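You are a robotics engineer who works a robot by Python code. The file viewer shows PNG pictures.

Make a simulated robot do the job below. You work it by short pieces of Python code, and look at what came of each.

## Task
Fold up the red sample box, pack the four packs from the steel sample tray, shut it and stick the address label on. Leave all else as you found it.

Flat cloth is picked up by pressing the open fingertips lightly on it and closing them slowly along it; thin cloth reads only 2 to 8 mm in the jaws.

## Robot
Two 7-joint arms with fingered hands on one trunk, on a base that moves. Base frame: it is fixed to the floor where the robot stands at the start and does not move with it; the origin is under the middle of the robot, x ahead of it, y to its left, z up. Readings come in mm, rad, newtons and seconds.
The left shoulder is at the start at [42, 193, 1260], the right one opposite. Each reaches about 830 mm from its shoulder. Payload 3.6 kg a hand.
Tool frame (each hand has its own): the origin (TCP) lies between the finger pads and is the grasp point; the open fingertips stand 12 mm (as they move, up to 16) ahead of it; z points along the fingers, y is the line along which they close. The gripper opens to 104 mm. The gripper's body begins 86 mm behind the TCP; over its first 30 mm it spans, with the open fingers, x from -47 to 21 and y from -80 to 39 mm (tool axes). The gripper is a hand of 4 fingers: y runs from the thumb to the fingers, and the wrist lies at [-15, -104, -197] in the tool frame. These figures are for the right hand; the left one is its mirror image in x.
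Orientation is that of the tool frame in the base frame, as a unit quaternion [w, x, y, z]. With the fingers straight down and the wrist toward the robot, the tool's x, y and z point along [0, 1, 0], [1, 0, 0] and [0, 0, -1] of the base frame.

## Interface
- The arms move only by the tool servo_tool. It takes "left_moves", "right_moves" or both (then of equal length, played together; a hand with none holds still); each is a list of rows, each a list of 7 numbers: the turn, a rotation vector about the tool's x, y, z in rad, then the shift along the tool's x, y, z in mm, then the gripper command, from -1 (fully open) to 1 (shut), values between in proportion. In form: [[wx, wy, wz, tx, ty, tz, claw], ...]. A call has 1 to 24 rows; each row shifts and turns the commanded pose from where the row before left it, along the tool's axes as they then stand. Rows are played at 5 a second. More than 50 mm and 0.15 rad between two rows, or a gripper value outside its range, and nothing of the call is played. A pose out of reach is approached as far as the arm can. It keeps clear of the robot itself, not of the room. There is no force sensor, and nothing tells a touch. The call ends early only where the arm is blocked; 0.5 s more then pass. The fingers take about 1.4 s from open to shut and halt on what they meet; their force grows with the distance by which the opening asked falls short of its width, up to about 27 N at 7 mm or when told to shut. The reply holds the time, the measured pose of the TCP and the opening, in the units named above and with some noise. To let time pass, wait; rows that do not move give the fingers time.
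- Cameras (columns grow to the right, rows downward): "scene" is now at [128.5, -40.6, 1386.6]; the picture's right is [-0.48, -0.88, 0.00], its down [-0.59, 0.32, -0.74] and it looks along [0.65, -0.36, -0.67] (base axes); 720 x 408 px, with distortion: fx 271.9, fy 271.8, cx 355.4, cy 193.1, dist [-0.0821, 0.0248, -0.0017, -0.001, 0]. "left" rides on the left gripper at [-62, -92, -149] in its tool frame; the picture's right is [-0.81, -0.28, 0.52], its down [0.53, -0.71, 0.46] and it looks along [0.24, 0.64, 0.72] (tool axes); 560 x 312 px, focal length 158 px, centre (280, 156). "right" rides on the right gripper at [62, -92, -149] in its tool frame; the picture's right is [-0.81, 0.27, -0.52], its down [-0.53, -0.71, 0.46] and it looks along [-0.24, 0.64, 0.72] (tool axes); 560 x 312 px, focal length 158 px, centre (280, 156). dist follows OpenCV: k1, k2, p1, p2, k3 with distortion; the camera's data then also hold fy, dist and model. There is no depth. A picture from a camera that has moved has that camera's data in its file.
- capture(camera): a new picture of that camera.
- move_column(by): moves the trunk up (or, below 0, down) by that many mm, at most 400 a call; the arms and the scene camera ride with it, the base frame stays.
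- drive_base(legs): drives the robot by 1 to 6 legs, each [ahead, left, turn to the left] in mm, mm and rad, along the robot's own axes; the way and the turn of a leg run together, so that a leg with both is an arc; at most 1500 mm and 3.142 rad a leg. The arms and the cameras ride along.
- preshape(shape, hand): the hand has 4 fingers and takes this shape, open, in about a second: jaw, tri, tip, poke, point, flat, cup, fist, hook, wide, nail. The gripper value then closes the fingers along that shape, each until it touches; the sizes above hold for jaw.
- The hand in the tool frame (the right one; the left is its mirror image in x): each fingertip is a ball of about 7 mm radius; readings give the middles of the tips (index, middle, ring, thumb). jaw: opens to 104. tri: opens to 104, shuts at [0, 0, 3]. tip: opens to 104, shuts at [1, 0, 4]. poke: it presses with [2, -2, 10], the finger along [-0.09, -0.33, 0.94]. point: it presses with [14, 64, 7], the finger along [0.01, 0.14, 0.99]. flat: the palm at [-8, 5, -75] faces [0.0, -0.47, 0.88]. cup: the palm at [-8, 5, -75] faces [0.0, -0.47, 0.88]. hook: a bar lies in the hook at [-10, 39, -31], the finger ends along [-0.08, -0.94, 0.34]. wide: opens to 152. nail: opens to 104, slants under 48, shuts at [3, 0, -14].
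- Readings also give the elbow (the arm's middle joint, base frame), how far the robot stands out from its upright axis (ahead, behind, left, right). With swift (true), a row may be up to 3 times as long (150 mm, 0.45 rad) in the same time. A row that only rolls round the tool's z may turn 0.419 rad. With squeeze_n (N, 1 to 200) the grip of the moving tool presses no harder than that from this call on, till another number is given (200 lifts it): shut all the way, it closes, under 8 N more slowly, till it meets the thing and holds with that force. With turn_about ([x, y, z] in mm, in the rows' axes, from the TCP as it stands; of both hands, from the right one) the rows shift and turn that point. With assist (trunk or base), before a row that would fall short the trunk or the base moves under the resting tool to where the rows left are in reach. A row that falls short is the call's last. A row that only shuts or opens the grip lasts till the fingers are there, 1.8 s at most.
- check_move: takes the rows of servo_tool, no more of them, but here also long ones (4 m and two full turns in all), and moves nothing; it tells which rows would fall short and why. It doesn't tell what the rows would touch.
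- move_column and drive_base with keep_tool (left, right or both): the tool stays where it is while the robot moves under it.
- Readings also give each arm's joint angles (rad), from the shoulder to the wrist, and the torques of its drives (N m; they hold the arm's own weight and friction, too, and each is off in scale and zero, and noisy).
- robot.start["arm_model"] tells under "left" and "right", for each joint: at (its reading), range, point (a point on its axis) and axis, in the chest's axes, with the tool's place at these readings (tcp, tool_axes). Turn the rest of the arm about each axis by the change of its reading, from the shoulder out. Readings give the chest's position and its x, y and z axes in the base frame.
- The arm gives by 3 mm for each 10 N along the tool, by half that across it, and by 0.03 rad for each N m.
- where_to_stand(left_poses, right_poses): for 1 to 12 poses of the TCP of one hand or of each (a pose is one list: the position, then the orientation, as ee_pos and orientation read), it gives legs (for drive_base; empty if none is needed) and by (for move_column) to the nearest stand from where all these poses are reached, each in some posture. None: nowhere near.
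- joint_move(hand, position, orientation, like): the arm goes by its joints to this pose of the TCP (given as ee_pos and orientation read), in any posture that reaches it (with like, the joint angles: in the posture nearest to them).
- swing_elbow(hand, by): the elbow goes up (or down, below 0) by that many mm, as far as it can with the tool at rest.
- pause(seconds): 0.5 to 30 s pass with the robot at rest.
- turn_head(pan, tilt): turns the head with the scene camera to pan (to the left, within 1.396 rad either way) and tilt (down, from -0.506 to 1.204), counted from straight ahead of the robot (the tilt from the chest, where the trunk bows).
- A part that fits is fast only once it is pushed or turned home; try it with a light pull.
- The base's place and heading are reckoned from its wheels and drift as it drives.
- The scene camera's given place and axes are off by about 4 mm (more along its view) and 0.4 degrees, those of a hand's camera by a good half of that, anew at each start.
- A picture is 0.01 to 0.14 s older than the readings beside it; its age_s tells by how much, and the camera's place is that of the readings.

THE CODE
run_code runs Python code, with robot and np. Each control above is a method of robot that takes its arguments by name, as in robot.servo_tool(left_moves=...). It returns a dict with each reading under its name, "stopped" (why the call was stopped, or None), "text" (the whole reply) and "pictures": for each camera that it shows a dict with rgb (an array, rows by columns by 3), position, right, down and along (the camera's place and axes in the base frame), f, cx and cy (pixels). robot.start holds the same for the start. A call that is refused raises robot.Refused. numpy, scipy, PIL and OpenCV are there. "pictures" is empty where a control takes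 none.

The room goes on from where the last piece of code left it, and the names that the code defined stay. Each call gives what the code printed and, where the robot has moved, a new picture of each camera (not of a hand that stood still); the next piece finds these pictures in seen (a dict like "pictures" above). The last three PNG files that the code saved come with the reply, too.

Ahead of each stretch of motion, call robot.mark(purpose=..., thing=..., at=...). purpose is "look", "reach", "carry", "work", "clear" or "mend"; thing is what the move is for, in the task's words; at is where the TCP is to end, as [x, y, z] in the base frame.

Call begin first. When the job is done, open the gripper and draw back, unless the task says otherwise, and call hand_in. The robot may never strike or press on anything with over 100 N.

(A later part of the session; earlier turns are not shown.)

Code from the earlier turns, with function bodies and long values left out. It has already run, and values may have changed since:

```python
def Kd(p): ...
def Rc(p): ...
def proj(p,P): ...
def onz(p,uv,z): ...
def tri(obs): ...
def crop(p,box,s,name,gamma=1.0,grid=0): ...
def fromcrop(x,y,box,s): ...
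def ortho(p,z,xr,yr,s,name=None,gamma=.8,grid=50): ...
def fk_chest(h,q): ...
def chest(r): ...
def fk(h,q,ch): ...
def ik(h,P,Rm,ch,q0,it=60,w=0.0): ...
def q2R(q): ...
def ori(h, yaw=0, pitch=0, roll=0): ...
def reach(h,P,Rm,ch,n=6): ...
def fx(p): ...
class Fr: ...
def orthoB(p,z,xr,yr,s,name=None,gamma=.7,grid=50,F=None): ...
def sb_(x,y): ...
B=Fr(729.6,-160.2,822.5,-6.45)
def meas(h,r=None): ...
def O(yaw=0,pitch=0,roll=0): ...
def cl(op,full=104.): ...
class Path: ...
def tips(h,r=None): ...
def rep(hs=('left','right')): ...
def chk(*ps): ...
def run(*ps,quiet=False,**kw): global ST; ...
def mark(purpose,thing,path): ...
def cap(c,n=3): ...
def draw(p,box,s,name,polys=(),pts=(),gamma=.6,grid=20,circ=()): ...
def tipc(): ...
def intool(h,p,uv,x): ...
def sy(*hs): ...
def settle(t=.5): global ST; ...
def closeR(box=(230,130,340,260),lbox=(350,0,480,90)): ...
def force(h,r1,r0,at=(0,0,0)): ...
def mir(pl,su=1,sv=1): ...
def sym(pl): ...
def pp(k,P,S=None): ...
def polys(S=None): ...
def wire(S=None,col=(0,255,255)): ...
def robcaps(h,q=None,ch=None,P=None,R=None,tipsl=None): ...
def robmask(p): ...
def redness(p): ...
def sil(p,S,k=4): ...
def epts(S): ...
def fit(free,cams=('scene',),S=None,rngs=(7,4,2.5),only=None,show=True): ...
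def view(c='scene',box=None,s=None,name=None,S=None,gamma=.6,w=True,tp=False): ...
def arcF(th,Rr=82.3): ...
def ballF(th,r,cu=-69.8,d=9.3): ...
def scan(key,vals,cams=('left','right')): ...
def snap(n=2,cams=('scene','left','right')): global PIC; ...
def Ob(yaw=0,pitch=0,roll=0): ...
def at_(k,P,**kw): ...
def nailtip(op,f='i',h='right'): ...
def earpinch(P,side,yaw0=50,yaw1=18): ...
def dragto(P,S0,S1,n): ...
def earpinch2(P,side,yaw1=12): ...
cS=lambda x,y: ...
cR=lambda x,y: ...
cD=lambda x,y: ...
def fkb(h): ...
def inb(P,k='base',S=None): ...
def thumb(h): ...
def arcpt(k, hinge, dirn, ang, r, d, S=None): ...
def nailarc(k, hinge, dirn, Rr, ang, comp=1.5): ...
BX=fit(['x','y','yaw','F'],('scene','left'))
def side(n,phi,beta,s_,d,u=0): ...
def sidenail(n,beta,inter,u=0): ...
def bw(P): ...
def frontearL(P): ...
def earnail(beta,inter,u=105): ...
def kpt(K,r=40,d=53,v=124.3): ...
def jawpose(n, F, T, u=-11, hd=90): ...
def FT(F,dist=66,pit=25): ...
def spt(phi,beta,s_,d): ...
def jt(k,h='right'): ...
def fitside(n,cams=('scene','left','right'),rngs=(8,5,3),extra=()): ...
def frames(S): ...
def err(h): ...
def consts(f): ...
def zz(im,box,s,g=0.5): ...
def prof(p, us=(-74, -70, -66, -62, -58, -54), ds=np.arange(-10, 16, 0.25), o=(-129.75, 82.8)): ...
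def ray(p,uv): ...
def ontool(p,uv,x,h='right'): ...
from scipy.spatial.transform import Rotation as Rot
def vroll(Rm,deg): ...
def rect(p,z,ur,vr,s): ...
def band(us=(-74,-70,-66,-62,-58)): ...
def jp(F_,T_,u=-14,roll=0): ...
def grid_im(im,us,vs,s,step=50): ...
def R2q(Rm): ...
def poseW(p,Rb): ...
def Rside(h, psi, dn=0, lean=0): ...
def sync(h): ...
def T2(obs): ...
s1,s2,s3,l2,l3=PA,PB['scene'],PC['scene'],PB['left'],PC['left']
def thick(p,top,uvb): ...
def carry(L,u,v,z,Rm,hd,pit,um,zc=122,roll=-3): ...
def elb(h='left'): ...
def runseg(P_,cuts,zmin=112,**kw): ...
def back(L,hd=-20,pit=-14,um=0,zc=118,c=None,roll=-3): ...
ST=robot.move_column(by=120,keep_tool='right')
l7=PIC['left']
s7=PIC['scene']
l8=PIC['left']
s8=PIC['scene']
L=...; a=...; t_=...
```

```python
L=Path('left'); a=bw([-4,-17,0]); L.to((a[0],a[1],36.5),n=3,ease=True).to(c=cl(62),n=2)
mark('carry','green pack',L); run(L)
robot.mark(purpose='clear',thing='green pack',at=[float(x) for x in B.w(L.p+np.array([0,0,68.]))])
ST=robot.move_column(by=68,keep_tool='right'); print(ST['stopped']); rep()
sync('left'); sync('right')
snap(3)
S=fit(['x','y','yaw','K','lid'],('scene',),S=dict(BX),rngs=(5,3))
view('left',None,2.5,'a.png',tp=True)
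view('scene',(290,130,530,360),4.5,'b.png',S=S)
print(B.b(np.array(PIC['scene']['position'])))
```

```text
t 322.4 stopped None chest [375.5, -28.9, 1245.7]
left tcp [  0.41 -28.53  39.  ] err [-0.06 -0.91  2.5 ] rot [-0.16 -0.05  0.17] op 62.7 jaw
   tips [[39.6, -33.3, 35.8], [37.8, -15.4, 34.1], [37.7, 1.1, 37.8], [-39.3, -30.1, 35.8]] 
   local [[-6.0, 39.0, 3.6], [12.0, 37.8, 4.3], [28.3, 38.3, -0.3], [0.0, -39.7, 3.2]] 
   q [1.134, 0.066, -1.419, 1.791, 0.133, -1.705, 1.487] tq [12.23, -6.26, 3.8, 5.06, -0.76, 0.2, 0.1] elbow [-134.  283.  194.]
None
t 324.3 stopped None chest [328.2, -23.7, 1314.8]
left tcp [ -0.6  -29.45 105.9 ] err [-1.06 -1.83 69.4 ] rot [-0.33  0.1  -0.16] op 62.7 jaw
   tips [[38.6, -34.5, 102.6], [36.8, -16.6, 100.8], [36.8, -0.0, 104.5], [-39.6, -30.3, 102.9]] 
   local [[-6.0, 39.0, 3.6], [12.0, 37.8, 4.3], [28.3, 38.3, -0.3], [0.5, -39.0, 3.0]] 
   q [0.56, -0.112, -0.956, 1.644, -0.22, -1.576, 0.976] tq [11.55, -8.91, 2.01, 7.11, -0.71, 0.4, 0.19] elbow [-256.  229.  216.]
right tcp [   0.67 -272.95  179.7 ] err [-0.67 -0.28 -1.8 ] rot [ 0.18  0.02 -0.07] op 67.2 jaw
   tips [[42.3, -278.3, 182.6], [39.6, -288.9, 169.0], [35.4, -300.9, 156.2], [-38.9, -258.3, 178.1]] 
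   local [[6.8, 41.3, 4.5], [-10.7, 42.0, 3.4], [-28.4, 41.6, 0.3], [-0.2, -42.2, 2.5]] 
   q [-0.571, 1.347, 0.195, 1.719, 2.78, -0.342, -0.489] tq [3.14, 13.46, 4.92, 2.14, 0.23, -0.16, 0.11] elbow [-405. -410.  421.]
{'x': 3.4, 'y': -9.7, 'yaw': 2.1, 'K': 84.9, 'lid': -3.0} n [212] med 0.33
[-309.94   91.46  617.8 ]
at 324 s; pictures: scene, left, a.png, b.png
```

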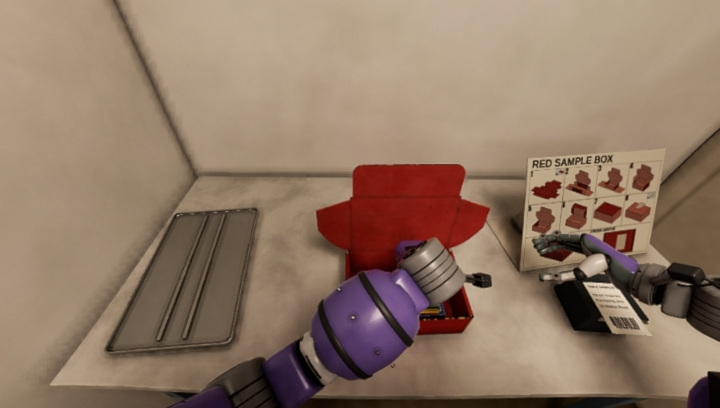

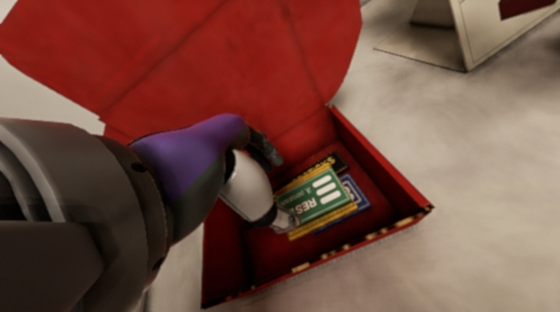

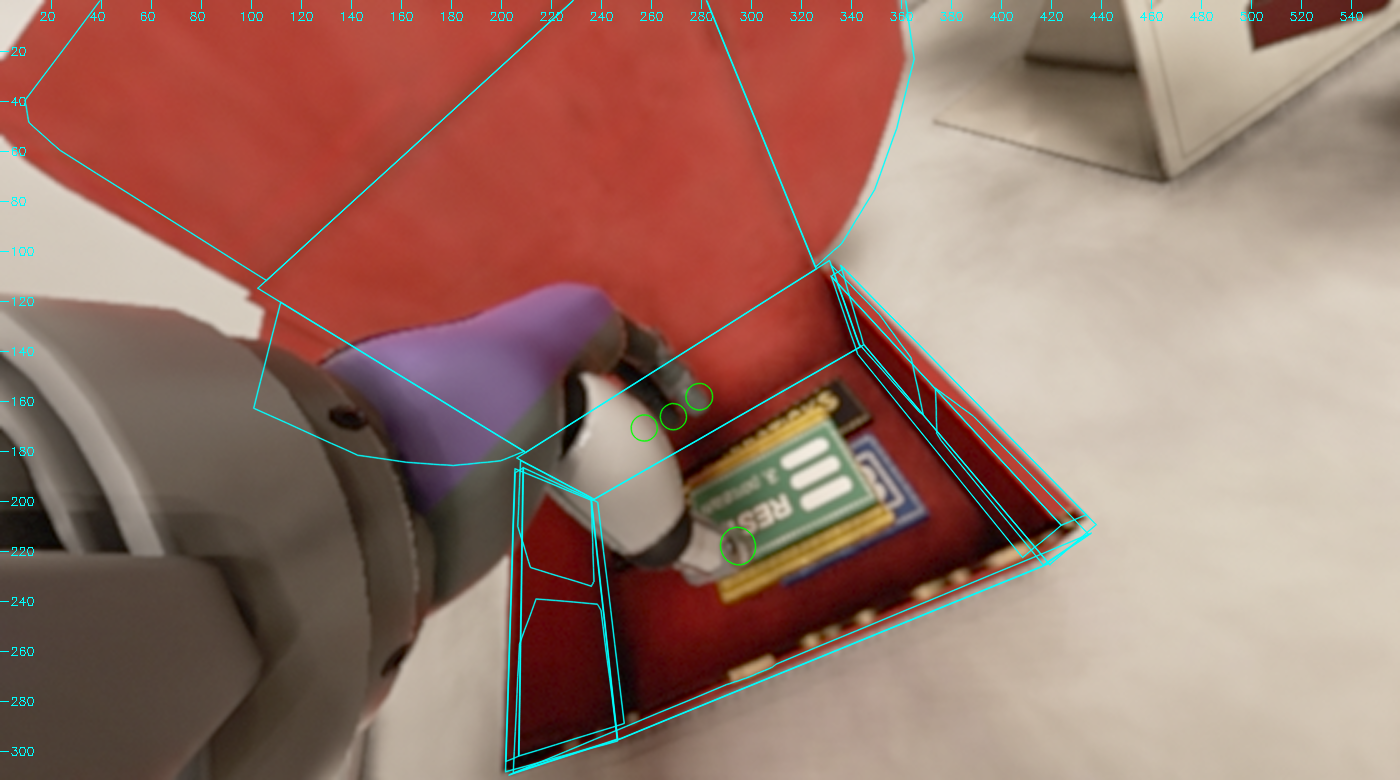

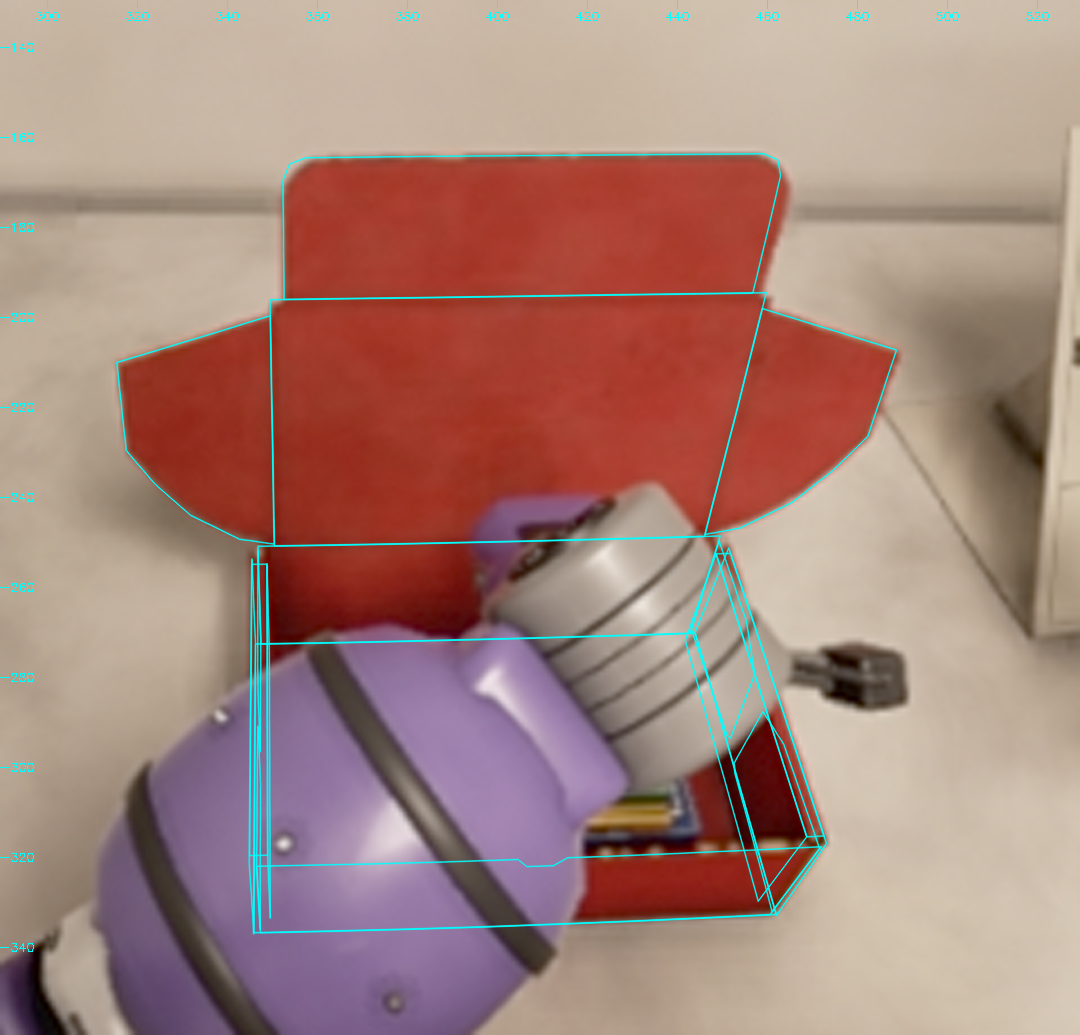

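```python
import inspect
print(BX)
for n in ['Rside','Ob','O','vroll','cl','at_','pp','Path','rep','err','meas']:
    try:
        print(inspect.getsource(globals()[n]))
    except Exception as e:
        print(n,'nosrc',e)
snap(2)
S=fit(['x','y','yaw','K','lid','tuck','dL','dR'])
view('scene',box=(0,0,720,408),s=2,S=S,name='s.png')
view('left',S=S,name='l.png'); view('right',S=S,name='r.png')
```

```text
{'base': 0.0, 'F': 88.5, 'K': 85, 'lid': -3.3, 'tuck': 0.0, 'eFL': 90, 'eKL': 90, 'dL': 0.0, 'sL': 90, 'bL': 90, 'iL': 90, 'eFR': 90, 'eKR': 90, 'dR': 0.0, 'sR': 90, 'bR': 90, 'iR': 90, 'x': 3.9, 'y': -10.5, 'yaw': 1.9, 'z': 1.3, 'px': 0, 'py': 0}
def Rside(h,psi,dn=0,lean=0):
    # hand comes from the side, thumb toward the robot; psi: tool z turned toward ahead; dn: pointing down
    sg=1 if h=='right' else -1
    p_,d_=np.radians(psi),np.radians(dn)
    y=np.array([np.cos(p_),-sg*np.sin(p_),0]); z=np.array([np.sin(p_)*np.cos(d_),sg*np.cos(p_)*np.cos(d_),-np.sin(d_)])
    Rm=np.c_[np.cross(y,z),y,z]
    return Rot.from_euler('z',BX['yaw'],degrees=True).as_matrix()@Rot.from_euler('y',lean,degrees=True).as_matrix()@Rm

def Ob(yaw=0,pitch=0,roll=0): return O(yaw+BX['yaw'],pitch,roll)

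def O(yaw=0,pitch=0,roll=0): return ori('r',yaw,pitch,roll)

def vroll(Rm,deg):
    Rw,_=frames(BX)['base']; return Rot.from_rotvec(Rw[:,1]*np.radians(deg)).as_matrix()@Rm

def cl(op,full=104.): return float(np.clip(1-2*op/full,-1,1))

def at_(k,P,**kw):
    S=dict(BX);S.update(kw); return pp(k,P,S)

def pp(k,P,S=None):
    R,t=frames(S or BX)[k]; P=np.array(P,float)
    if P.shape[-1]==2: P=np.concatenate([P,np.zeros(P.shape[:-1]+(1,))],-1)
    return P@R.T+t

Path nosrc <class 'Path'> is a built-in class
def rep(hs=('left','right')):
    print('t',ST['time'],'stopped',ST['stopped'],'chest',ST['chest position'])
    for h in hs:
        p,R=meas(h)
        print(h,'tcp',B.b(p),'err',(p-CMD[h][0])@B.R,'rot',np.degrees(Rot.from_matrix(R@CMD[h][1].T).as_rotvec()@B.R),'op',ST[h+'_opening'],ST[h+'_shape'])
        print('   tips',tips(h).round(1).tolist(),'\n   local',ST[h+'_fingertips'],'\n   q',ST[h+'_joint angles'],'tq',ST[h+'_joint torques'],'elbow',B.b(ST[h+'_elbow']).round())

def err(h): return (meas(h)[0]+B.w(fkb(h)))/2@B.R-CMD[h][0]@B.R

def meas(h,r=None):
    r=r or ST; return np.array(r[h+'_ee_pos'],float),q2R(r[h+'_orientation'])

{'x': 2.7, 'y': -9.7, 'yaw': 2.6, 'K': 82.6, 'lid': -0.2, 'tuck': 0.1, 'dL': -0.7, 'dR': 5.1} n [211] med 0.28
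at 324 s; pictures: s.png, l.png, r.png
```

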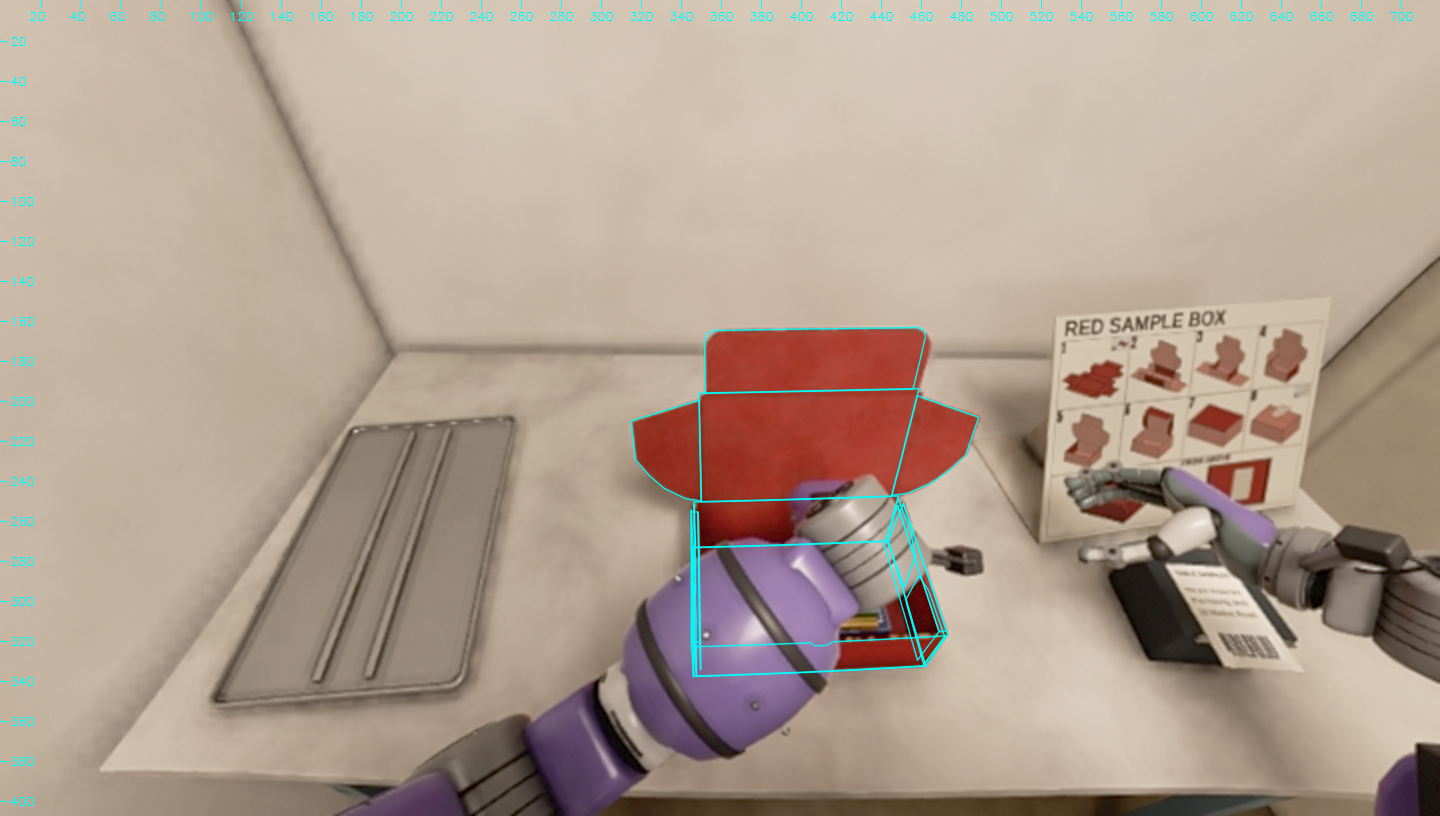

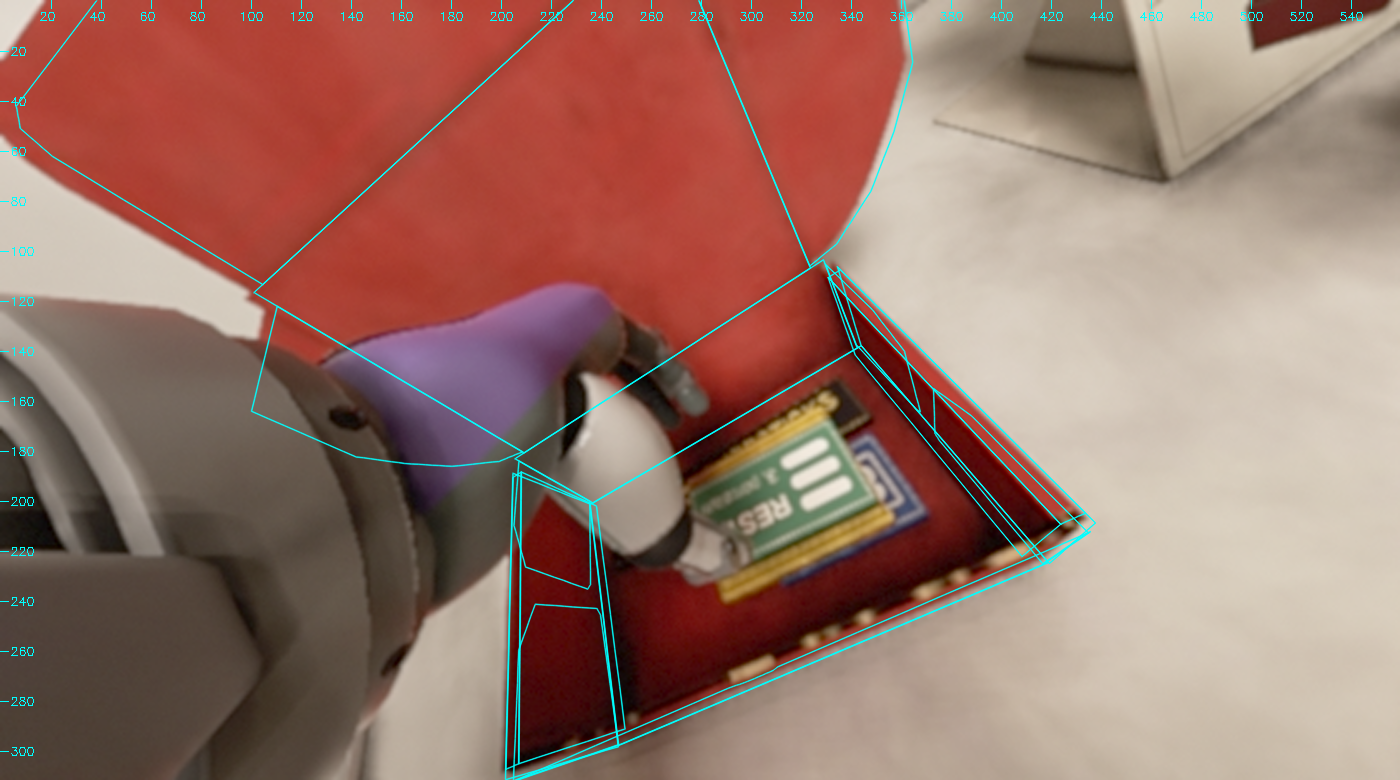

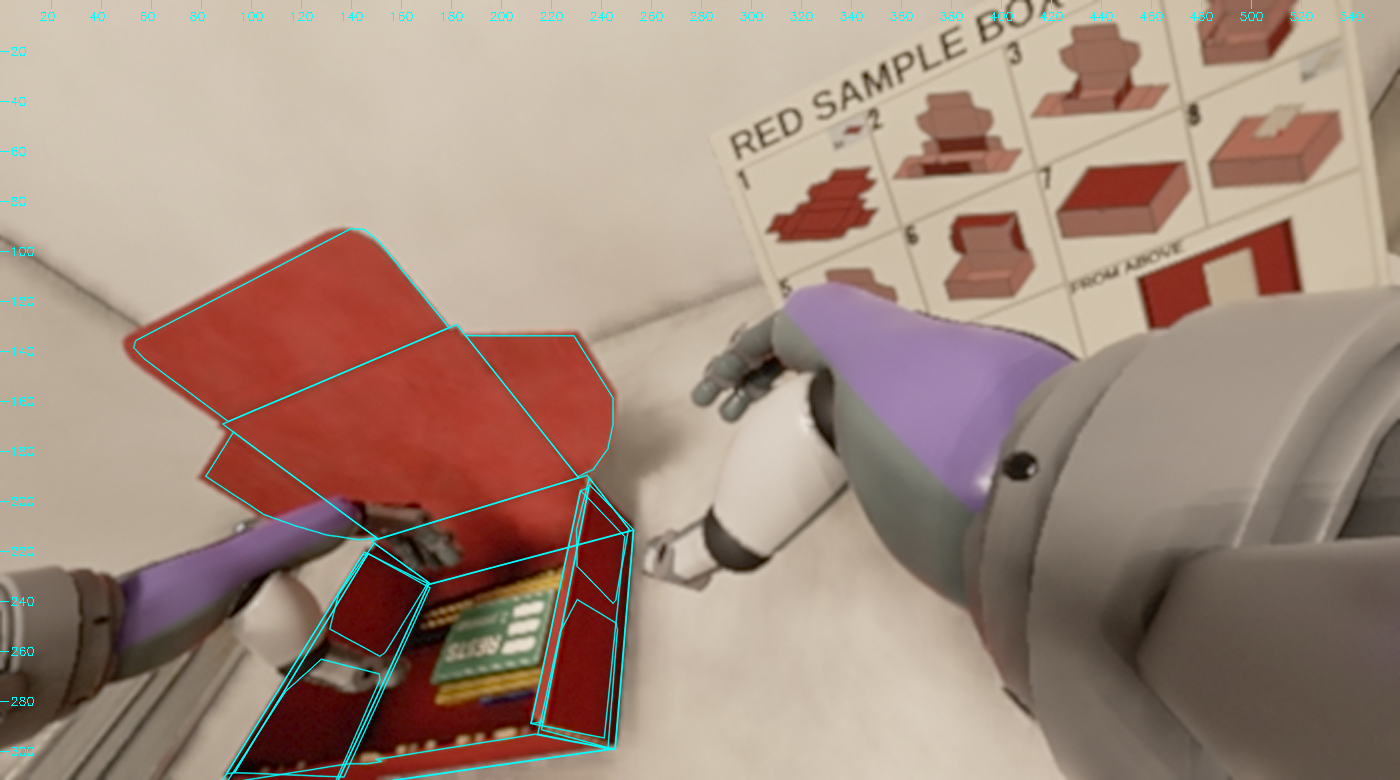

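```python
S=fit(['x','y','yaw','K','lid','dL','dR','tuck'],cams=('scene','left','right'))
S1=fit(['x','y','yaw','K','lid'],cams=('scene',))
S1=fit(['x','y','yaw','K','lid'],cams=('left',))
S1=fit(['x','y','yaw','K','lid'],cams=('right',))
for s in (BX,S):
    print(pp('dL',(164.5+116,116.5+45),s),pp('dR',(164.5+116,-116.5-45),s))
print([m for m in dir(Path) if not m.startswith('__')])
```

```text
{'x': 4.9, 'y': -9.5, 'yaw': 2.6, 'K': 82.4, 'lid': 1.5, 'dL': 2.1, 'dR': 1.2, 'tuck': -1.5} n [203, 185, 183] med 0.5
{'x': 3.4, 'y': -9.7, 'yaw': 2.1, 'K': 84.8, 'lid': -2.9} n [210] med 0.3
{'x': 4.9, 'y': -8.9, 'yaw': 2.6, 'K': 83.1, 'lid': 1.9} n [185] med 0.16
{'x': 4.0, 'y': -11.4, 'yaw': 2.9, 'K': 82.4, 'lid': 2.0} n [183] med 0.44
[103.51 154.39 199.27] [ 114.22 -168.43  199.27]
[100.38 156.42 199.57] [ 115.44 -166.19  199.51]
['by', 'padto', 'rows', 'smooth', 'to', 'wait']
at 324 s; pictures: none, as the robot has not moved
```

```python
BX.update(x=4.2,y=-9.8,yaw=2.4,K=83.5,lid=-0.3)
PV=np.array([0,0,3.])
DP,WP=116,45
def fp(h,th,lid=None,d=DP,w=WP):
    k='dL' if h=='left' else 'dR'; sg=1 if h=='left' else -1
    return at_(k,(164.5+d,sg*(116.5+w)),**{k:th,'lid':BX['lid'] if lid is None else lid})
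def plan(h,stage):
    P=Path(h); R0=Rside(h,15,35,7); g=fp(h,0)
    P.to(g,R0,at=PV,n=3)
    if stage>=1:
        for f in (.25,.5,.75,1): P.to(fp(h,93*f),Rside(h,15+50*f,35,7),at=PV,n=1)
    if stage>=2:
        for f in (.25,.5,.75,1): P.to(fp(h,93,BX['lid']+55*f),Rside(h,65-8*f,35,7-24*f),at=PV,n=1)
    return P
for st in (0,1,2):
    L=plan('left',st);R=plan('right',st); chk(L,R)
    for P in (L,R):
        sx=1 if P.h=='right' else -1
        print(P.h,P.p.round(),'wrist',(P.p+P.R@np.array([-15*sx,-104,-197])).round(),'cam',(P.p+P.R@np.array([62*sx,-92,-149])).round())
print(elb('left'),elb('right'),ST['left_joint angles'],ST['right_joint angles'])
print([j['range'] for j in robot.start['arm_model']['left']['joints']] if 'joints' in robot.start['arm_model']['left'] else robot.start['arm_model']['left'])
```

```text
check 3 : every row is in reach
left fingertips at the last pose, as now bent (base frame): [[886.0, -13.0, 1023.0], [882.0, -3.0, 1009.0], [879.0, 10.0, 998.0], [810.0, -23.0, 1027.0]]
right fingertips at the last pose, as now bent (base frame): [[866.0, -348.0, 1023.0], [862.0, -358.0, 1010.0], [857.0, -369.0, 998.0], [786.0, -325.0, 1029.0]]
left [101. 158. 201.] wrist [-36. 290. 319.] cam [  5. 214. 350.]
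right [ 115. -169.  201.] wrist [ -10. -312.  319.] cam [  24. -233.  350.]
check 7 : every row is in reach
left fingertips at the last pose, as now bent (base frame): [[822.0, -29.0, 1030.0], [812.0, -24.0, 1017.0], [800.0, -17.0, 1007.0], [781.0, -94.0, 1030.0]]
right fingertips at the last pose, as now bent (base frame): [[804.0, -325.0, 1031.0], [792.0, -329.0, 1018.0], [780.0, -334.0, 1008.0], [770.0, -249.0, 1031.0]]
left [ 57. 108. 207.] wrist [-126.   78.  331.] cam [-41.  57. 356.]
right [  67. -122.  207.] wrist [-118. -108.  331.] cam [-35. -80. 356.]
check 11 : every row is in reach
left fingertips at the last pose, as now bent (base frame): [[738.0, -26.0, 963.0], [735.0, -20.0, 947.0], [729.0, -12.0, 933.0], [692.0, -85.0, 945.0]]
right fingertips at the last pose, as now bent (base frame): [[720.0, -316.0, 964.0], [716.0, -322.0, 949.0], [709.0, -328.0, 934.0], [680.0, -245.0, 945.0]]
left [-29. 104. 129.] wrist [-249.  101.  167.] cam [-185.   68.  224.]
right [ -19. -126.  129.] wrist [-239. -141.  167.] cam [-178. -103.  224.]
[-256.27  229.16  215.6 ] [-405.36 -409.53  420.8 ] [0.56, -0.112, -0.956, 1.644, -0.22, -1.576, 0.976] [-0.571, 1.347, 0.195, 1.719, 2.78, -0.342, -0.489]
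{'at': [1.48929, 0.36984, -1.19363, 1.9525, 0.63635, -1.77448, 1.28334], 'range': [[-1.15192, 2.96706], [-0.40143, 2.56563], [-2.56563, 2.56563], [0.03491, 2.51327], [-2.86234, 2.86234], [-2.00713, 2.00713], [-3.00197, 3.00197]], 'point': [[20.0, 124.6, 0.0], [20.0, 192.6, 0.0], [107.0, 226.4, -7.1], [320.6, 280.1, -13.8], [349.0, 193.9, 19.5], [347.5, 10.0, 86.8], [392.7, 10.0, 55.4]], 'axis': [[0.0, -1.0, 0.0], [0.0814, 0.0, 0.9967], [-0.9293, -0.3614, 0.0759], [0.057, -0.3433, -0.9375], [0.0076, 0.9391, -0.3435], [-0.5474, -0.2836, -0.7874], [-0.8211, 0.0, 0.5708]], 'slides': [False, False, False, False, False, False, False], 'tcp': [508.3, -5.0, -68.0], 'tool_axes': [[-0.0001, 1.0, -0.0001], [0.95, 0.0001, 0.3122], [0.3122, 0.0, -0.95]]}
at 324 s; pictures: scene
```

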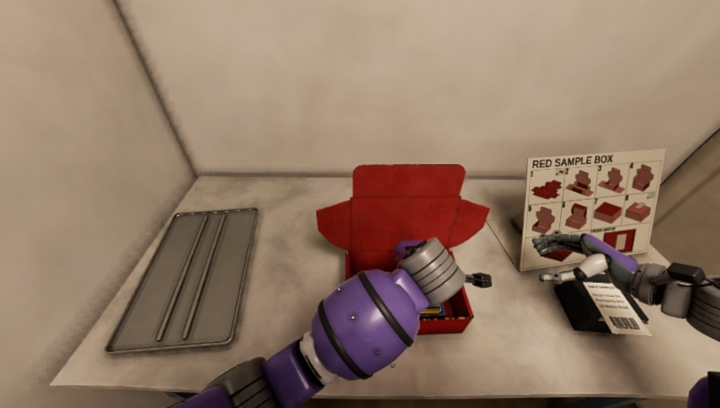

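```python
def slerp(R0,R1,f): return R0@Rot.from_rotvec(Rot.from_matrix(R0.T@R1).as_rotvec()*f).as_matrix()
RL0=Rside('left',15,35,7);RR0=Rside('right',15,35,7)
preL=fp('left',0)-RL0@(PV+[0,0,52]); preR=fp('right',0)-RR0@(PV+[0,0,52])
L=Path('left');R=Path('right'); Rl=L.R; Rr=R.R
L.to([0,-15,160],slerp(Rl,RL0,.15),n=2).to([8,110,222],slerp(Rl,RL0,.65),cl(50),n=4).to([25,200,240],RL0,cl(42),n=3).to(preL,RL0,cl(40),n=3).smooth(2)
R.wait(4).to(preR+[-25,-12,0],RR0,cl(42),n=6).to(preR,RR0,cl(40),n=2).smooth(2,4)
print(np.array([k[0] for k in L.k]).round());print(np.array([k[0] for k in R.k]).round())
t=chk(L,R)
if 'every row' in t:
    mark('reach','dust flaps of the red sample box',R)
    run(L,R)
    snap(2)
    S=fit(['x','y','yaw','K','lid','dL','dR'],cams=('scene','left','right'))
    view('scene',box=(250,120,560,380),S=S,name='s.png',tp=True);view('left',S=S,name='l.png',tp=True); view('right',S=S,name='r.png',tp=True)
```

```text
[[ -0. -21. 132.]
 [  1.  -6. 156.]
 [  2.  18. 175.]
 [  4.  48. 191.]
 [  6.  79. 206.]
 [  9. 110. 218.]
 [ 14. 140. 227.]
 [ 20. 168. 233.]
 [ 31. 189. 237.]
 [ 48. 198. 237.]
 [ 70. 199. 235.]
 [ 92. 199. 232.]]
[[   1. -273.  180.]
 [   1. -273.  180.]
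 [   1. -273.  180.]
 [   1. -273.  180.]
 [  15. -265.  188.]
 [  28. -256.  197.]
 [  42. -248.  206.]
 [  56. -239.  215.]
 [  70. -231.  223.]
 [  84. -223.  229.]
 [  97. -217.  232.]
 [ 109. -211.  232.]]
check 12 : every row is in reach
left fingertips at the last pose, as now bent (base frame): [[881.0, 29.0, 1054.0], [877.0, 39.0, 1040.0], [875.0, 52.0, 1029.0], [805.0, 18.0, 1059.0]]
right fingertips at the last pose, as now bent (base frame): [[856.0, -388.0, 1054.0], [852.0, -398.0, 1041.0], [846.0, -410.0, 1029.0], [776.0, -365.0, 1060.0]]
t 327.2 stopped None chest [329.4, -24.8, 1313.5]
left tcp [ 91.07 198.59 235.9 ] err [-0.92 -0.49  3.72] rot [ 0.27  0.19 -0.07] op 41.5 jaw
   tips [[119.7, 199.6, 235.2], [113.9, 209.4, 221.3], [110.7, 221.9, 210.0], [65.1, 187.7, 237.0]] 
   local [[-6.7, 27.5, 4.5], [11.2, 26.6, 4.2], [27.9, 28.6, 0.6], [0.3, -28.0, 3.4]] 
   q [0.44, 0.49, -0.243, 1.977, 0.744, -1.112, 1.124] tq [11.49, 5.21, 3.36, 6.22, -0.01, 1.08, 0.16] elbow [-289.  426.  232.]
right tcp [ 111.16 -210.55  235.4 ] err [2.   0.05 3.22] rot [0.4  0.03 0.18] op 37.3 jaw
   tips [[138.7, -209.9, 234.8], [136.5, -219.0, 221.0], [132.0, -232.7, 209.2], [85.4, -202.7, 237.1]] 
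   local [[6.0, 26.6, 3.8], [-10.6, 28.1, 4.4], [-28.7, 28.1, -0.1], [0.0, -26.9, 2.6]] 
   q [0.663, 1.204, -0.648, 1.539, 1.909, -0.635, 0.449] tq [6.31, 14.08, 5.21, 3.39, 0.35, 0.7, 0.11] elbow [-301. -388.  388.]
{'x': 3.2, 'y': -9.1, 'yaw': 2.0, 'K': 81.3, 'lid': 2.0, 'dL': 4.2, 'dR': 3.5} n [368, 153, 145] med 0.62
at 327 s; pictures: scene, right, left, s.png, l.png, r.png
```

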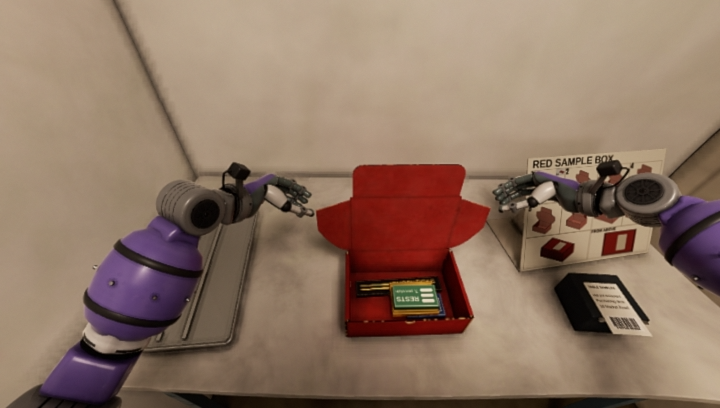

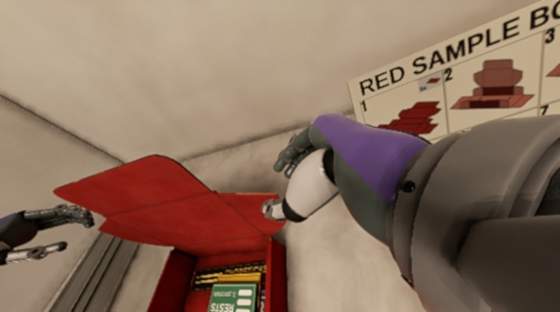

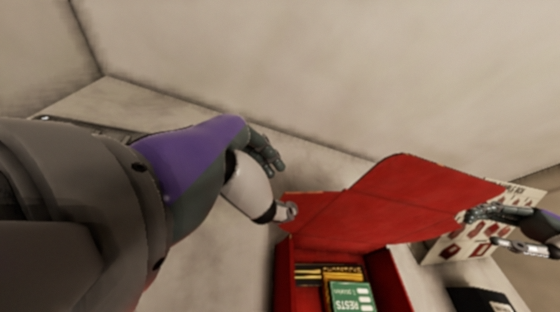

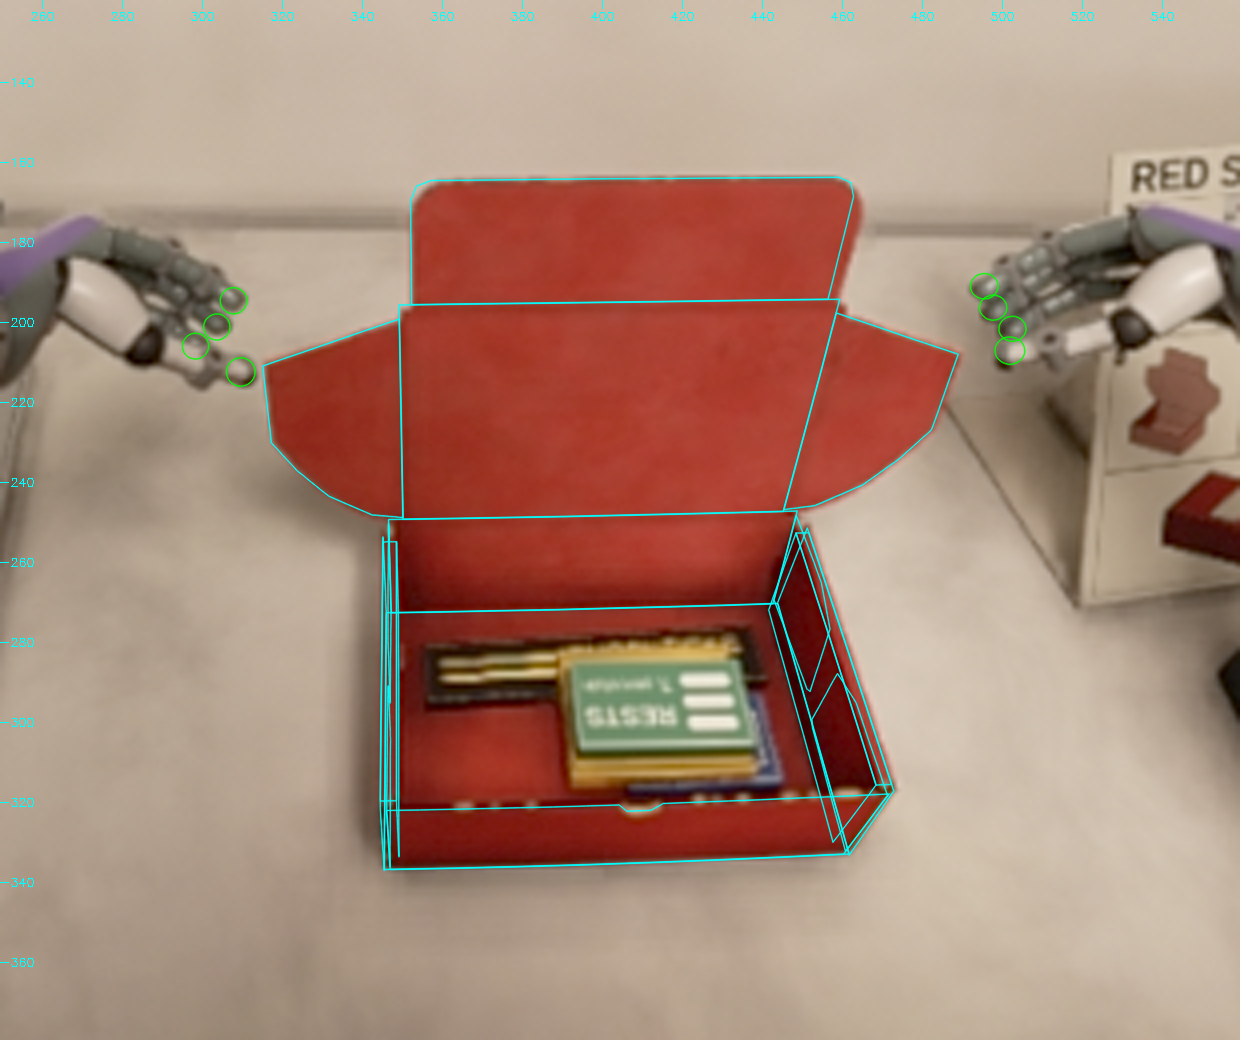

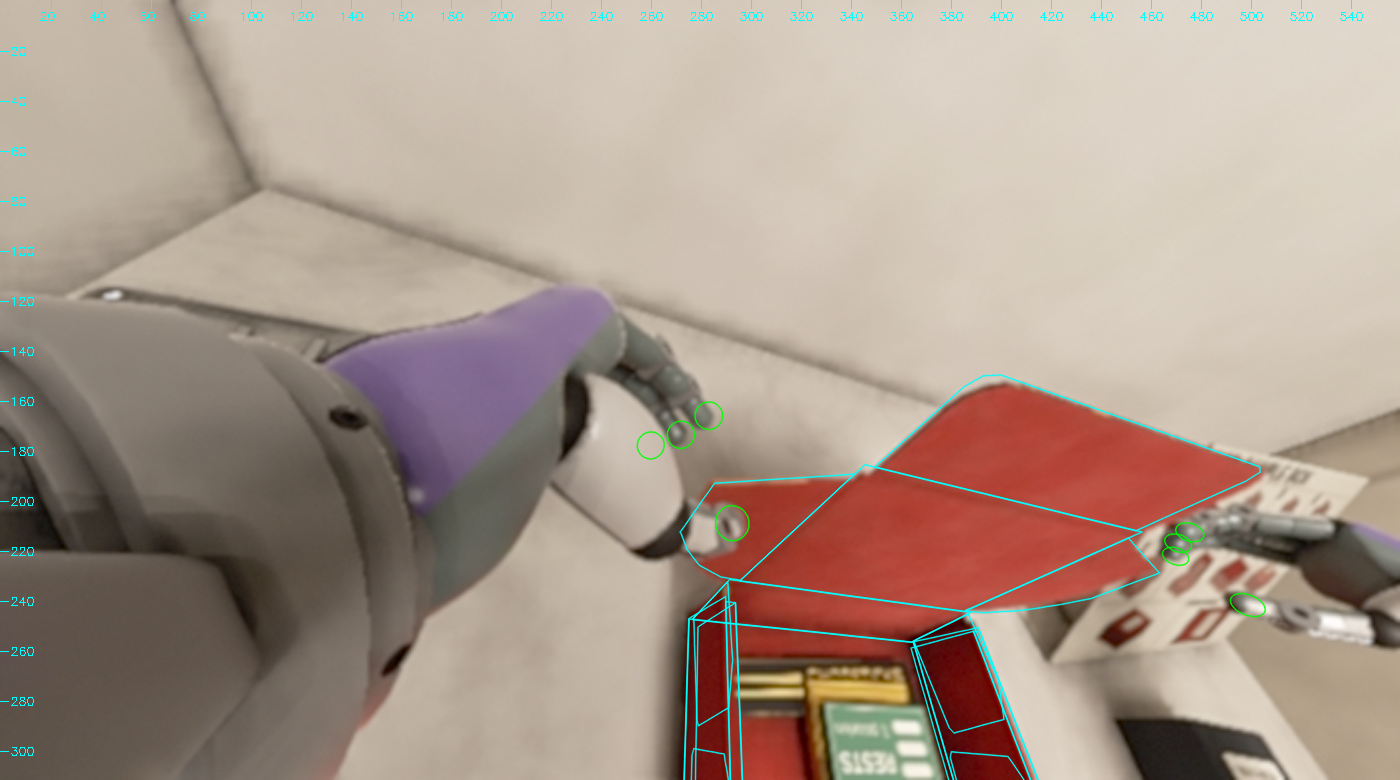

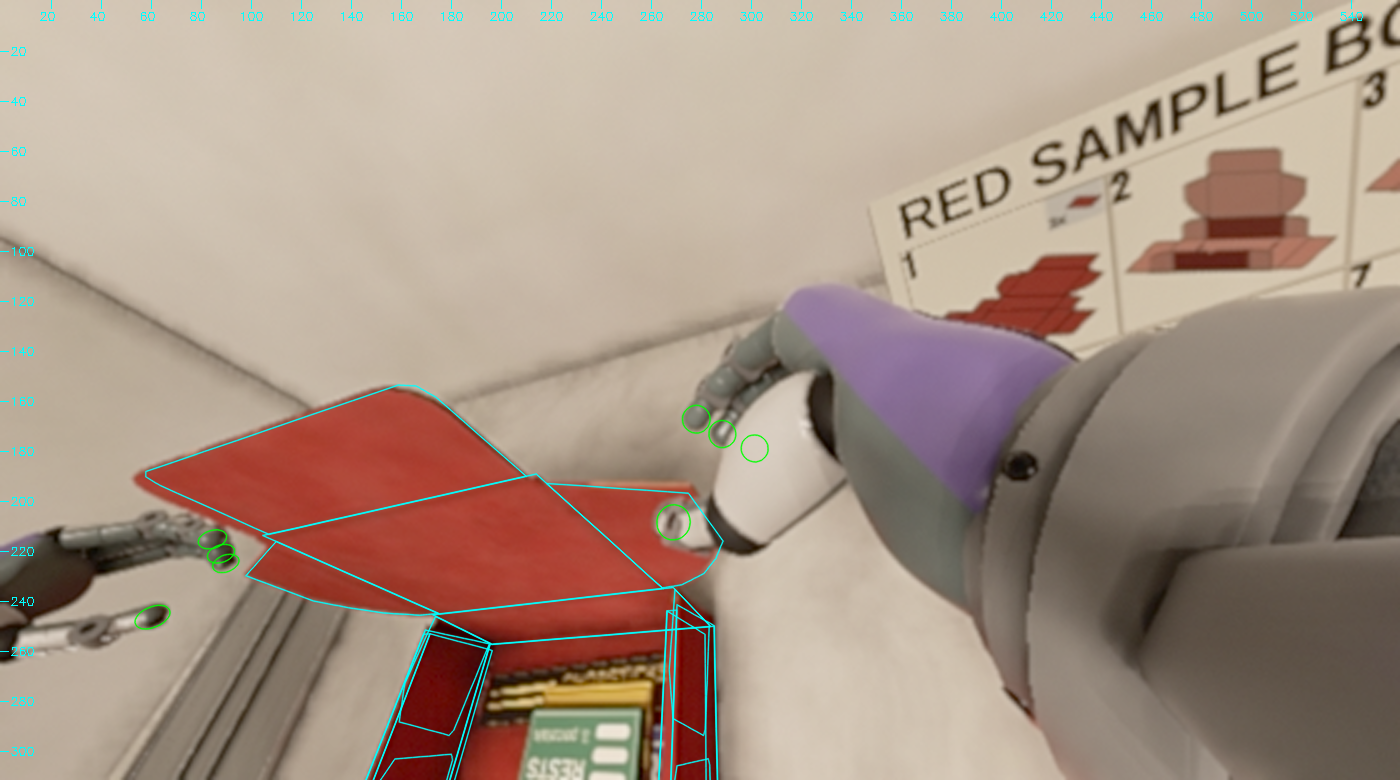

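```python
BX.update(x=3.6,y=-9.5,yaw=2.2,K=83.0,lid=0.2)
F0=dict(ST)
L=Path('left');R=Path('right')
L.to(fp('left',0)+[0,0,-2],RL0,cl(30),at=PV,n=4); R.to(fp('right',0)+[-1.5,0,-2],RR0,cl(30),at=PV,n=4)
L.to(c=1,n=1);R.to(c=1,n=1)
mark('reach','dust flaps of the red sample box',R)
run(L,R,squeeze_n=15)
snap(2)
S=fit(['x','y','yaw','lid','dL','dR'],cams=('scene','left','right'))
for h,k in (('left','dL'),('right','dR')): print(h,inb(tips(h),k,S).round(1).tolist(),force(h,ST,F0))
view('scene',box=(250,120,560,380),S=S,name='s.png',tp=True)
```

```text
t 330.1 stopped None chest [329.2, -24.8, 1313.5]
left tcp [101.96 158.36 200.9 ] err [0.24 0.09 1.75] rot [ 0.51 -0.09 -0.  ] op 0.0 jaw
   tips [[107.9, 153.2, 203.4], [105.9, 162.6, 188.9], [105.5, 176.4, 178.9], [94.1, 153.7, 199.6]] 
   local [[-6.4, 3.8, 3.5], [10.8, 6.4, 4.6], [26.4, 11.3, -0.2], [0.6, -8.7, 3.0]] 
   q [0.438, 0.386, -0.328, 1.892, 0.618, -1.038, 1.124] tq [11.91, 3.75, 3.61, 6.35, -0.2, 1.0, 0.07] elbow [-286.  393.  218.]
right tcp [ 113.14 -167.55  202.6 ] err [0.33 1.69 3.45] rot [ 0.29 -0.08  0.22] op 3.2 jaw
   tips [[118.8, -162.8, 204.3], [116.7, -171.4, 190.6], [116.2, -185.1, 178.5], [103.9, -163.9, 202.3]] 
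   local [[5.3, 4.3, 3.4], [-11.0, 5.7, 4.4], [-28.4, 9.6, 0.5], [-0.2, -9.7, 2.1]] 
   q [0.663, 1.131, -0.724, 1.583, 1.751, -0.536, 0.569] tq [7.32, 12.62, 4.85, 3.04, 0.15, 0.83, 0.15] elbow [-291. -375.  367.]
{'x': 3.5, 'y': -9.2, 'yaw': 1.9, 'lid': -1.2, 'dL': 4.3, 'dR': 5.6} n [352, 104, 112] med 0.66
left [[285.1, 158.8, -4.4], [270.5, 168.2, -5.5], [260.6, 181.8, -8.0], [279.4, 160.7, 8.6]] (array([-0.88,  0.44,  0.59]), array([ 0.46, -1.38,  0.35,  0.36, -0.14, -0.09, -0.09]))
right [[286.1, -156.9, -5.8], [272.2, -165.4, -6.2], [260.1, -179.0, -8.3], [282.0, -158.9, 8.6]] (array([-3.31, -1.74,  2.05]), array([ 1.08, -0.36, -0.03, -0.25, -0.11, -0.1 ,  0.03]))
at 330 s; pictures: scene, right, left, s.png
```

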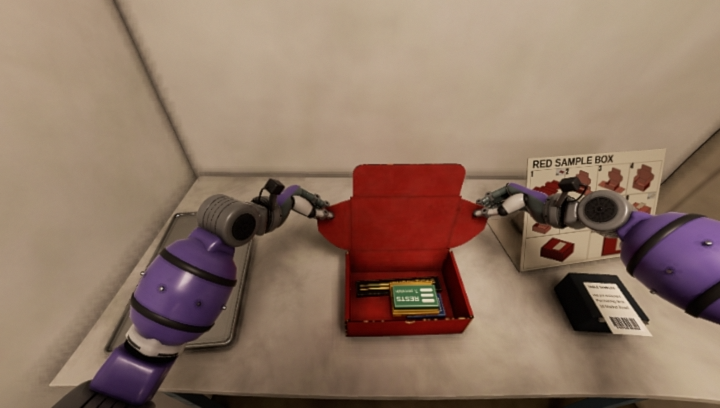

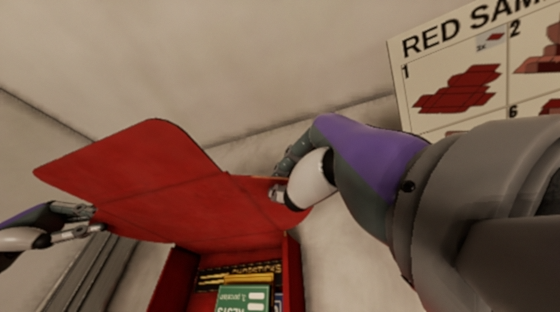

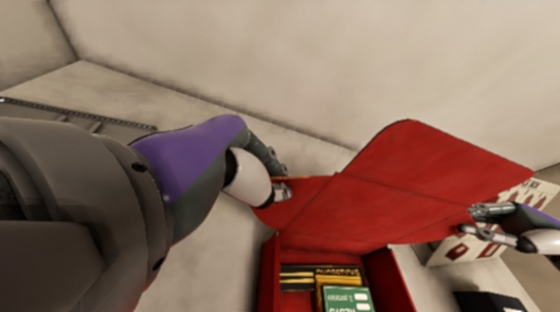

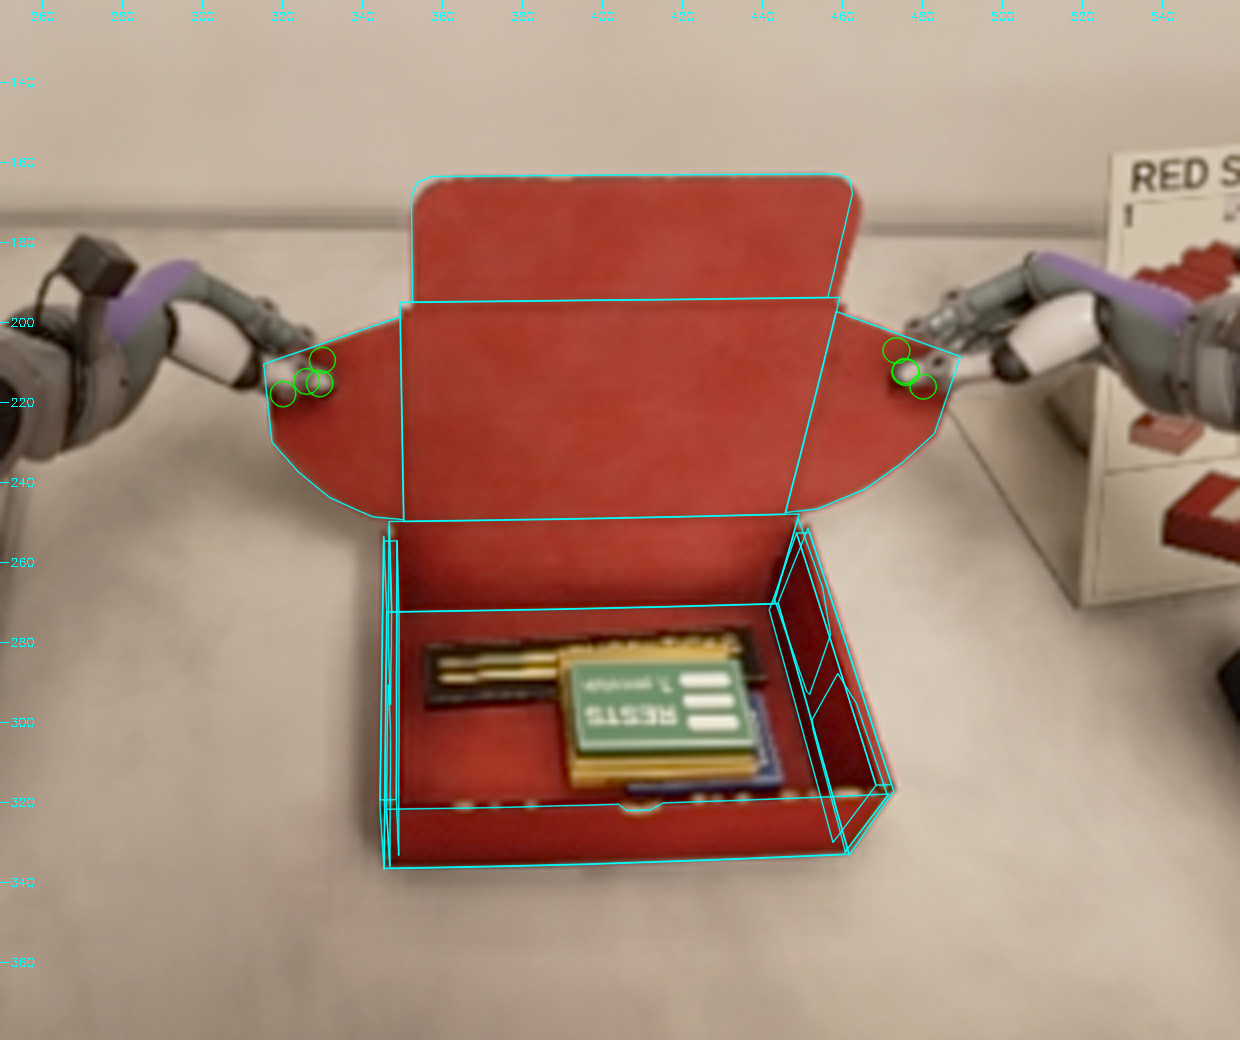

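```python
BX.update(x=3.5,y=-9.3,yaw=2.0,lid=-0.8,dL=4.5,dR=5.5)
DW={'left':(116,43),'right':(118,42)}
OFF={}
for h,k in (('left','dL'),('right','dR')):
    P=Path(h); OFF[h]=P.p+P.R@PV-fp(h,BX[k],d=DW[h][0],w=DW[h][1]); print(h,OFF[h])
def foldstep(P,th,psi,lid=None,lean=7,dz=0,dn=35,du=0):
    h=P.h; P.to(fp(h,th,lid,*DW[h])+OFF[h]*[.5,.5,1]+[du,0,dz],Rside(h,psi,dn,lean),at=PV,n=1)
L=Path('left');R=Path('right')
for th,psi,dz in ((12,20,-.5),(22,26,-1),(33,33,-1.5),(44,39,-2),(55,45,-2)):
    for P in (L,R): foldstep(P,th,psi,dz=dz)
mark('work','dust flaps of the red sample box',R)
run(L,R)
snap(2)
S=dict(BX);S.update(dL=55,dR=55)
S=fit(['x','y','yaw','lid','dL','dR'],cams=('scene','left','right'),S=S)
for h,k in (('left','dL'),('right','dR')): print(h,inb(tips(h),k,S).round(1).tolist(),force(h,ST,F0))
view('scene',box=(250,120,560,380),S=S,name='s.png',tp=True)
```

```text
left [ 0.78  2.32 -2.2 ]
right [ 0.97 -2.95 -4.27]
t 332.1 stopped None chest [329.2, -24.3, 1313.5]
left tcp [ 69.43 142.5  203.1 ] err [0.06 5.37 1.5 ] rot [0.27 0.27 0.97] op 0.0 jaw
   tips [[81.9, 137.9, 209.1], [69.6, 148.3, 193.4], [58.8, 158.4, 181.4], [66.6, 134.2, 203.9]] 
   local [[-12.9, 4.3, 5.3], [9.5, 5.3, 3.2], [28.2, 6.6, -0.4], [-2.3, -8.1, 2.5]] 
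   q [0.298, 0.161, -0.508, 2.129, -0.257, -1.346, 1.693] tq [10.13, -6.34, -0.63, 7.25, 1.13, 1.8, 0.08] elbow [-319.  320.  186.]
right tcp [  80.47 -153.63  205.5 ] err [-0.03 -3.12  4.1 ] rot [-0.49 -0.28 -0.28] op 2.9 jaw
   tips [[88.0, -153.2, 207.6], [80.2, -161.0, 194.8], [71.3, -170.3, 185.4], [75.0, -146.4, 206.5]] 
   local [[5.5, 5.0, 2.6], [-11.4, 5.7, 2.4], [-26.9, 6.4, -1.4], [1.2, -9.0, 0.9]] 
   q [0.323, 1.115, -0.506, 2.11, 0.305, -0.845, 2.108] tq [5.77, 8.01, 3.41, 7.55, 0.06, 1.5, 0.11] elbow [-328. -377.  344.]
{'x': 3.4, 'y': -10.8, 'yaw': 1.6, 'lid': -1.6, 'dL': 45.8, 'dR': 52.4} n [339, 36, 47] med 0.65
left [[286.8, 156.7, -2.5], [269.4, 171.0, -3.7], [256.0, 184.5, -5.1], [279.4, 164.8, 9.8]] (array([ 3.96,  8.85, -1.99]), array([-1.1 , -8.03,  0.17, -0.7 , -0.71, -0.21, -0.05]))
right [[285.0, -156.6, -4.8], [271.1, -166.0, -7.1], [260.5, -177.6, -9.7], [282.0, -162.2, 8.5]] (array([-3.38, -6.99,  2.05]), array([-0.57, -3.38, -0.49,  2.28, -0.82, -0.33, -0.02]))
at 332 s; pictures: scene, right, left, s.png
```

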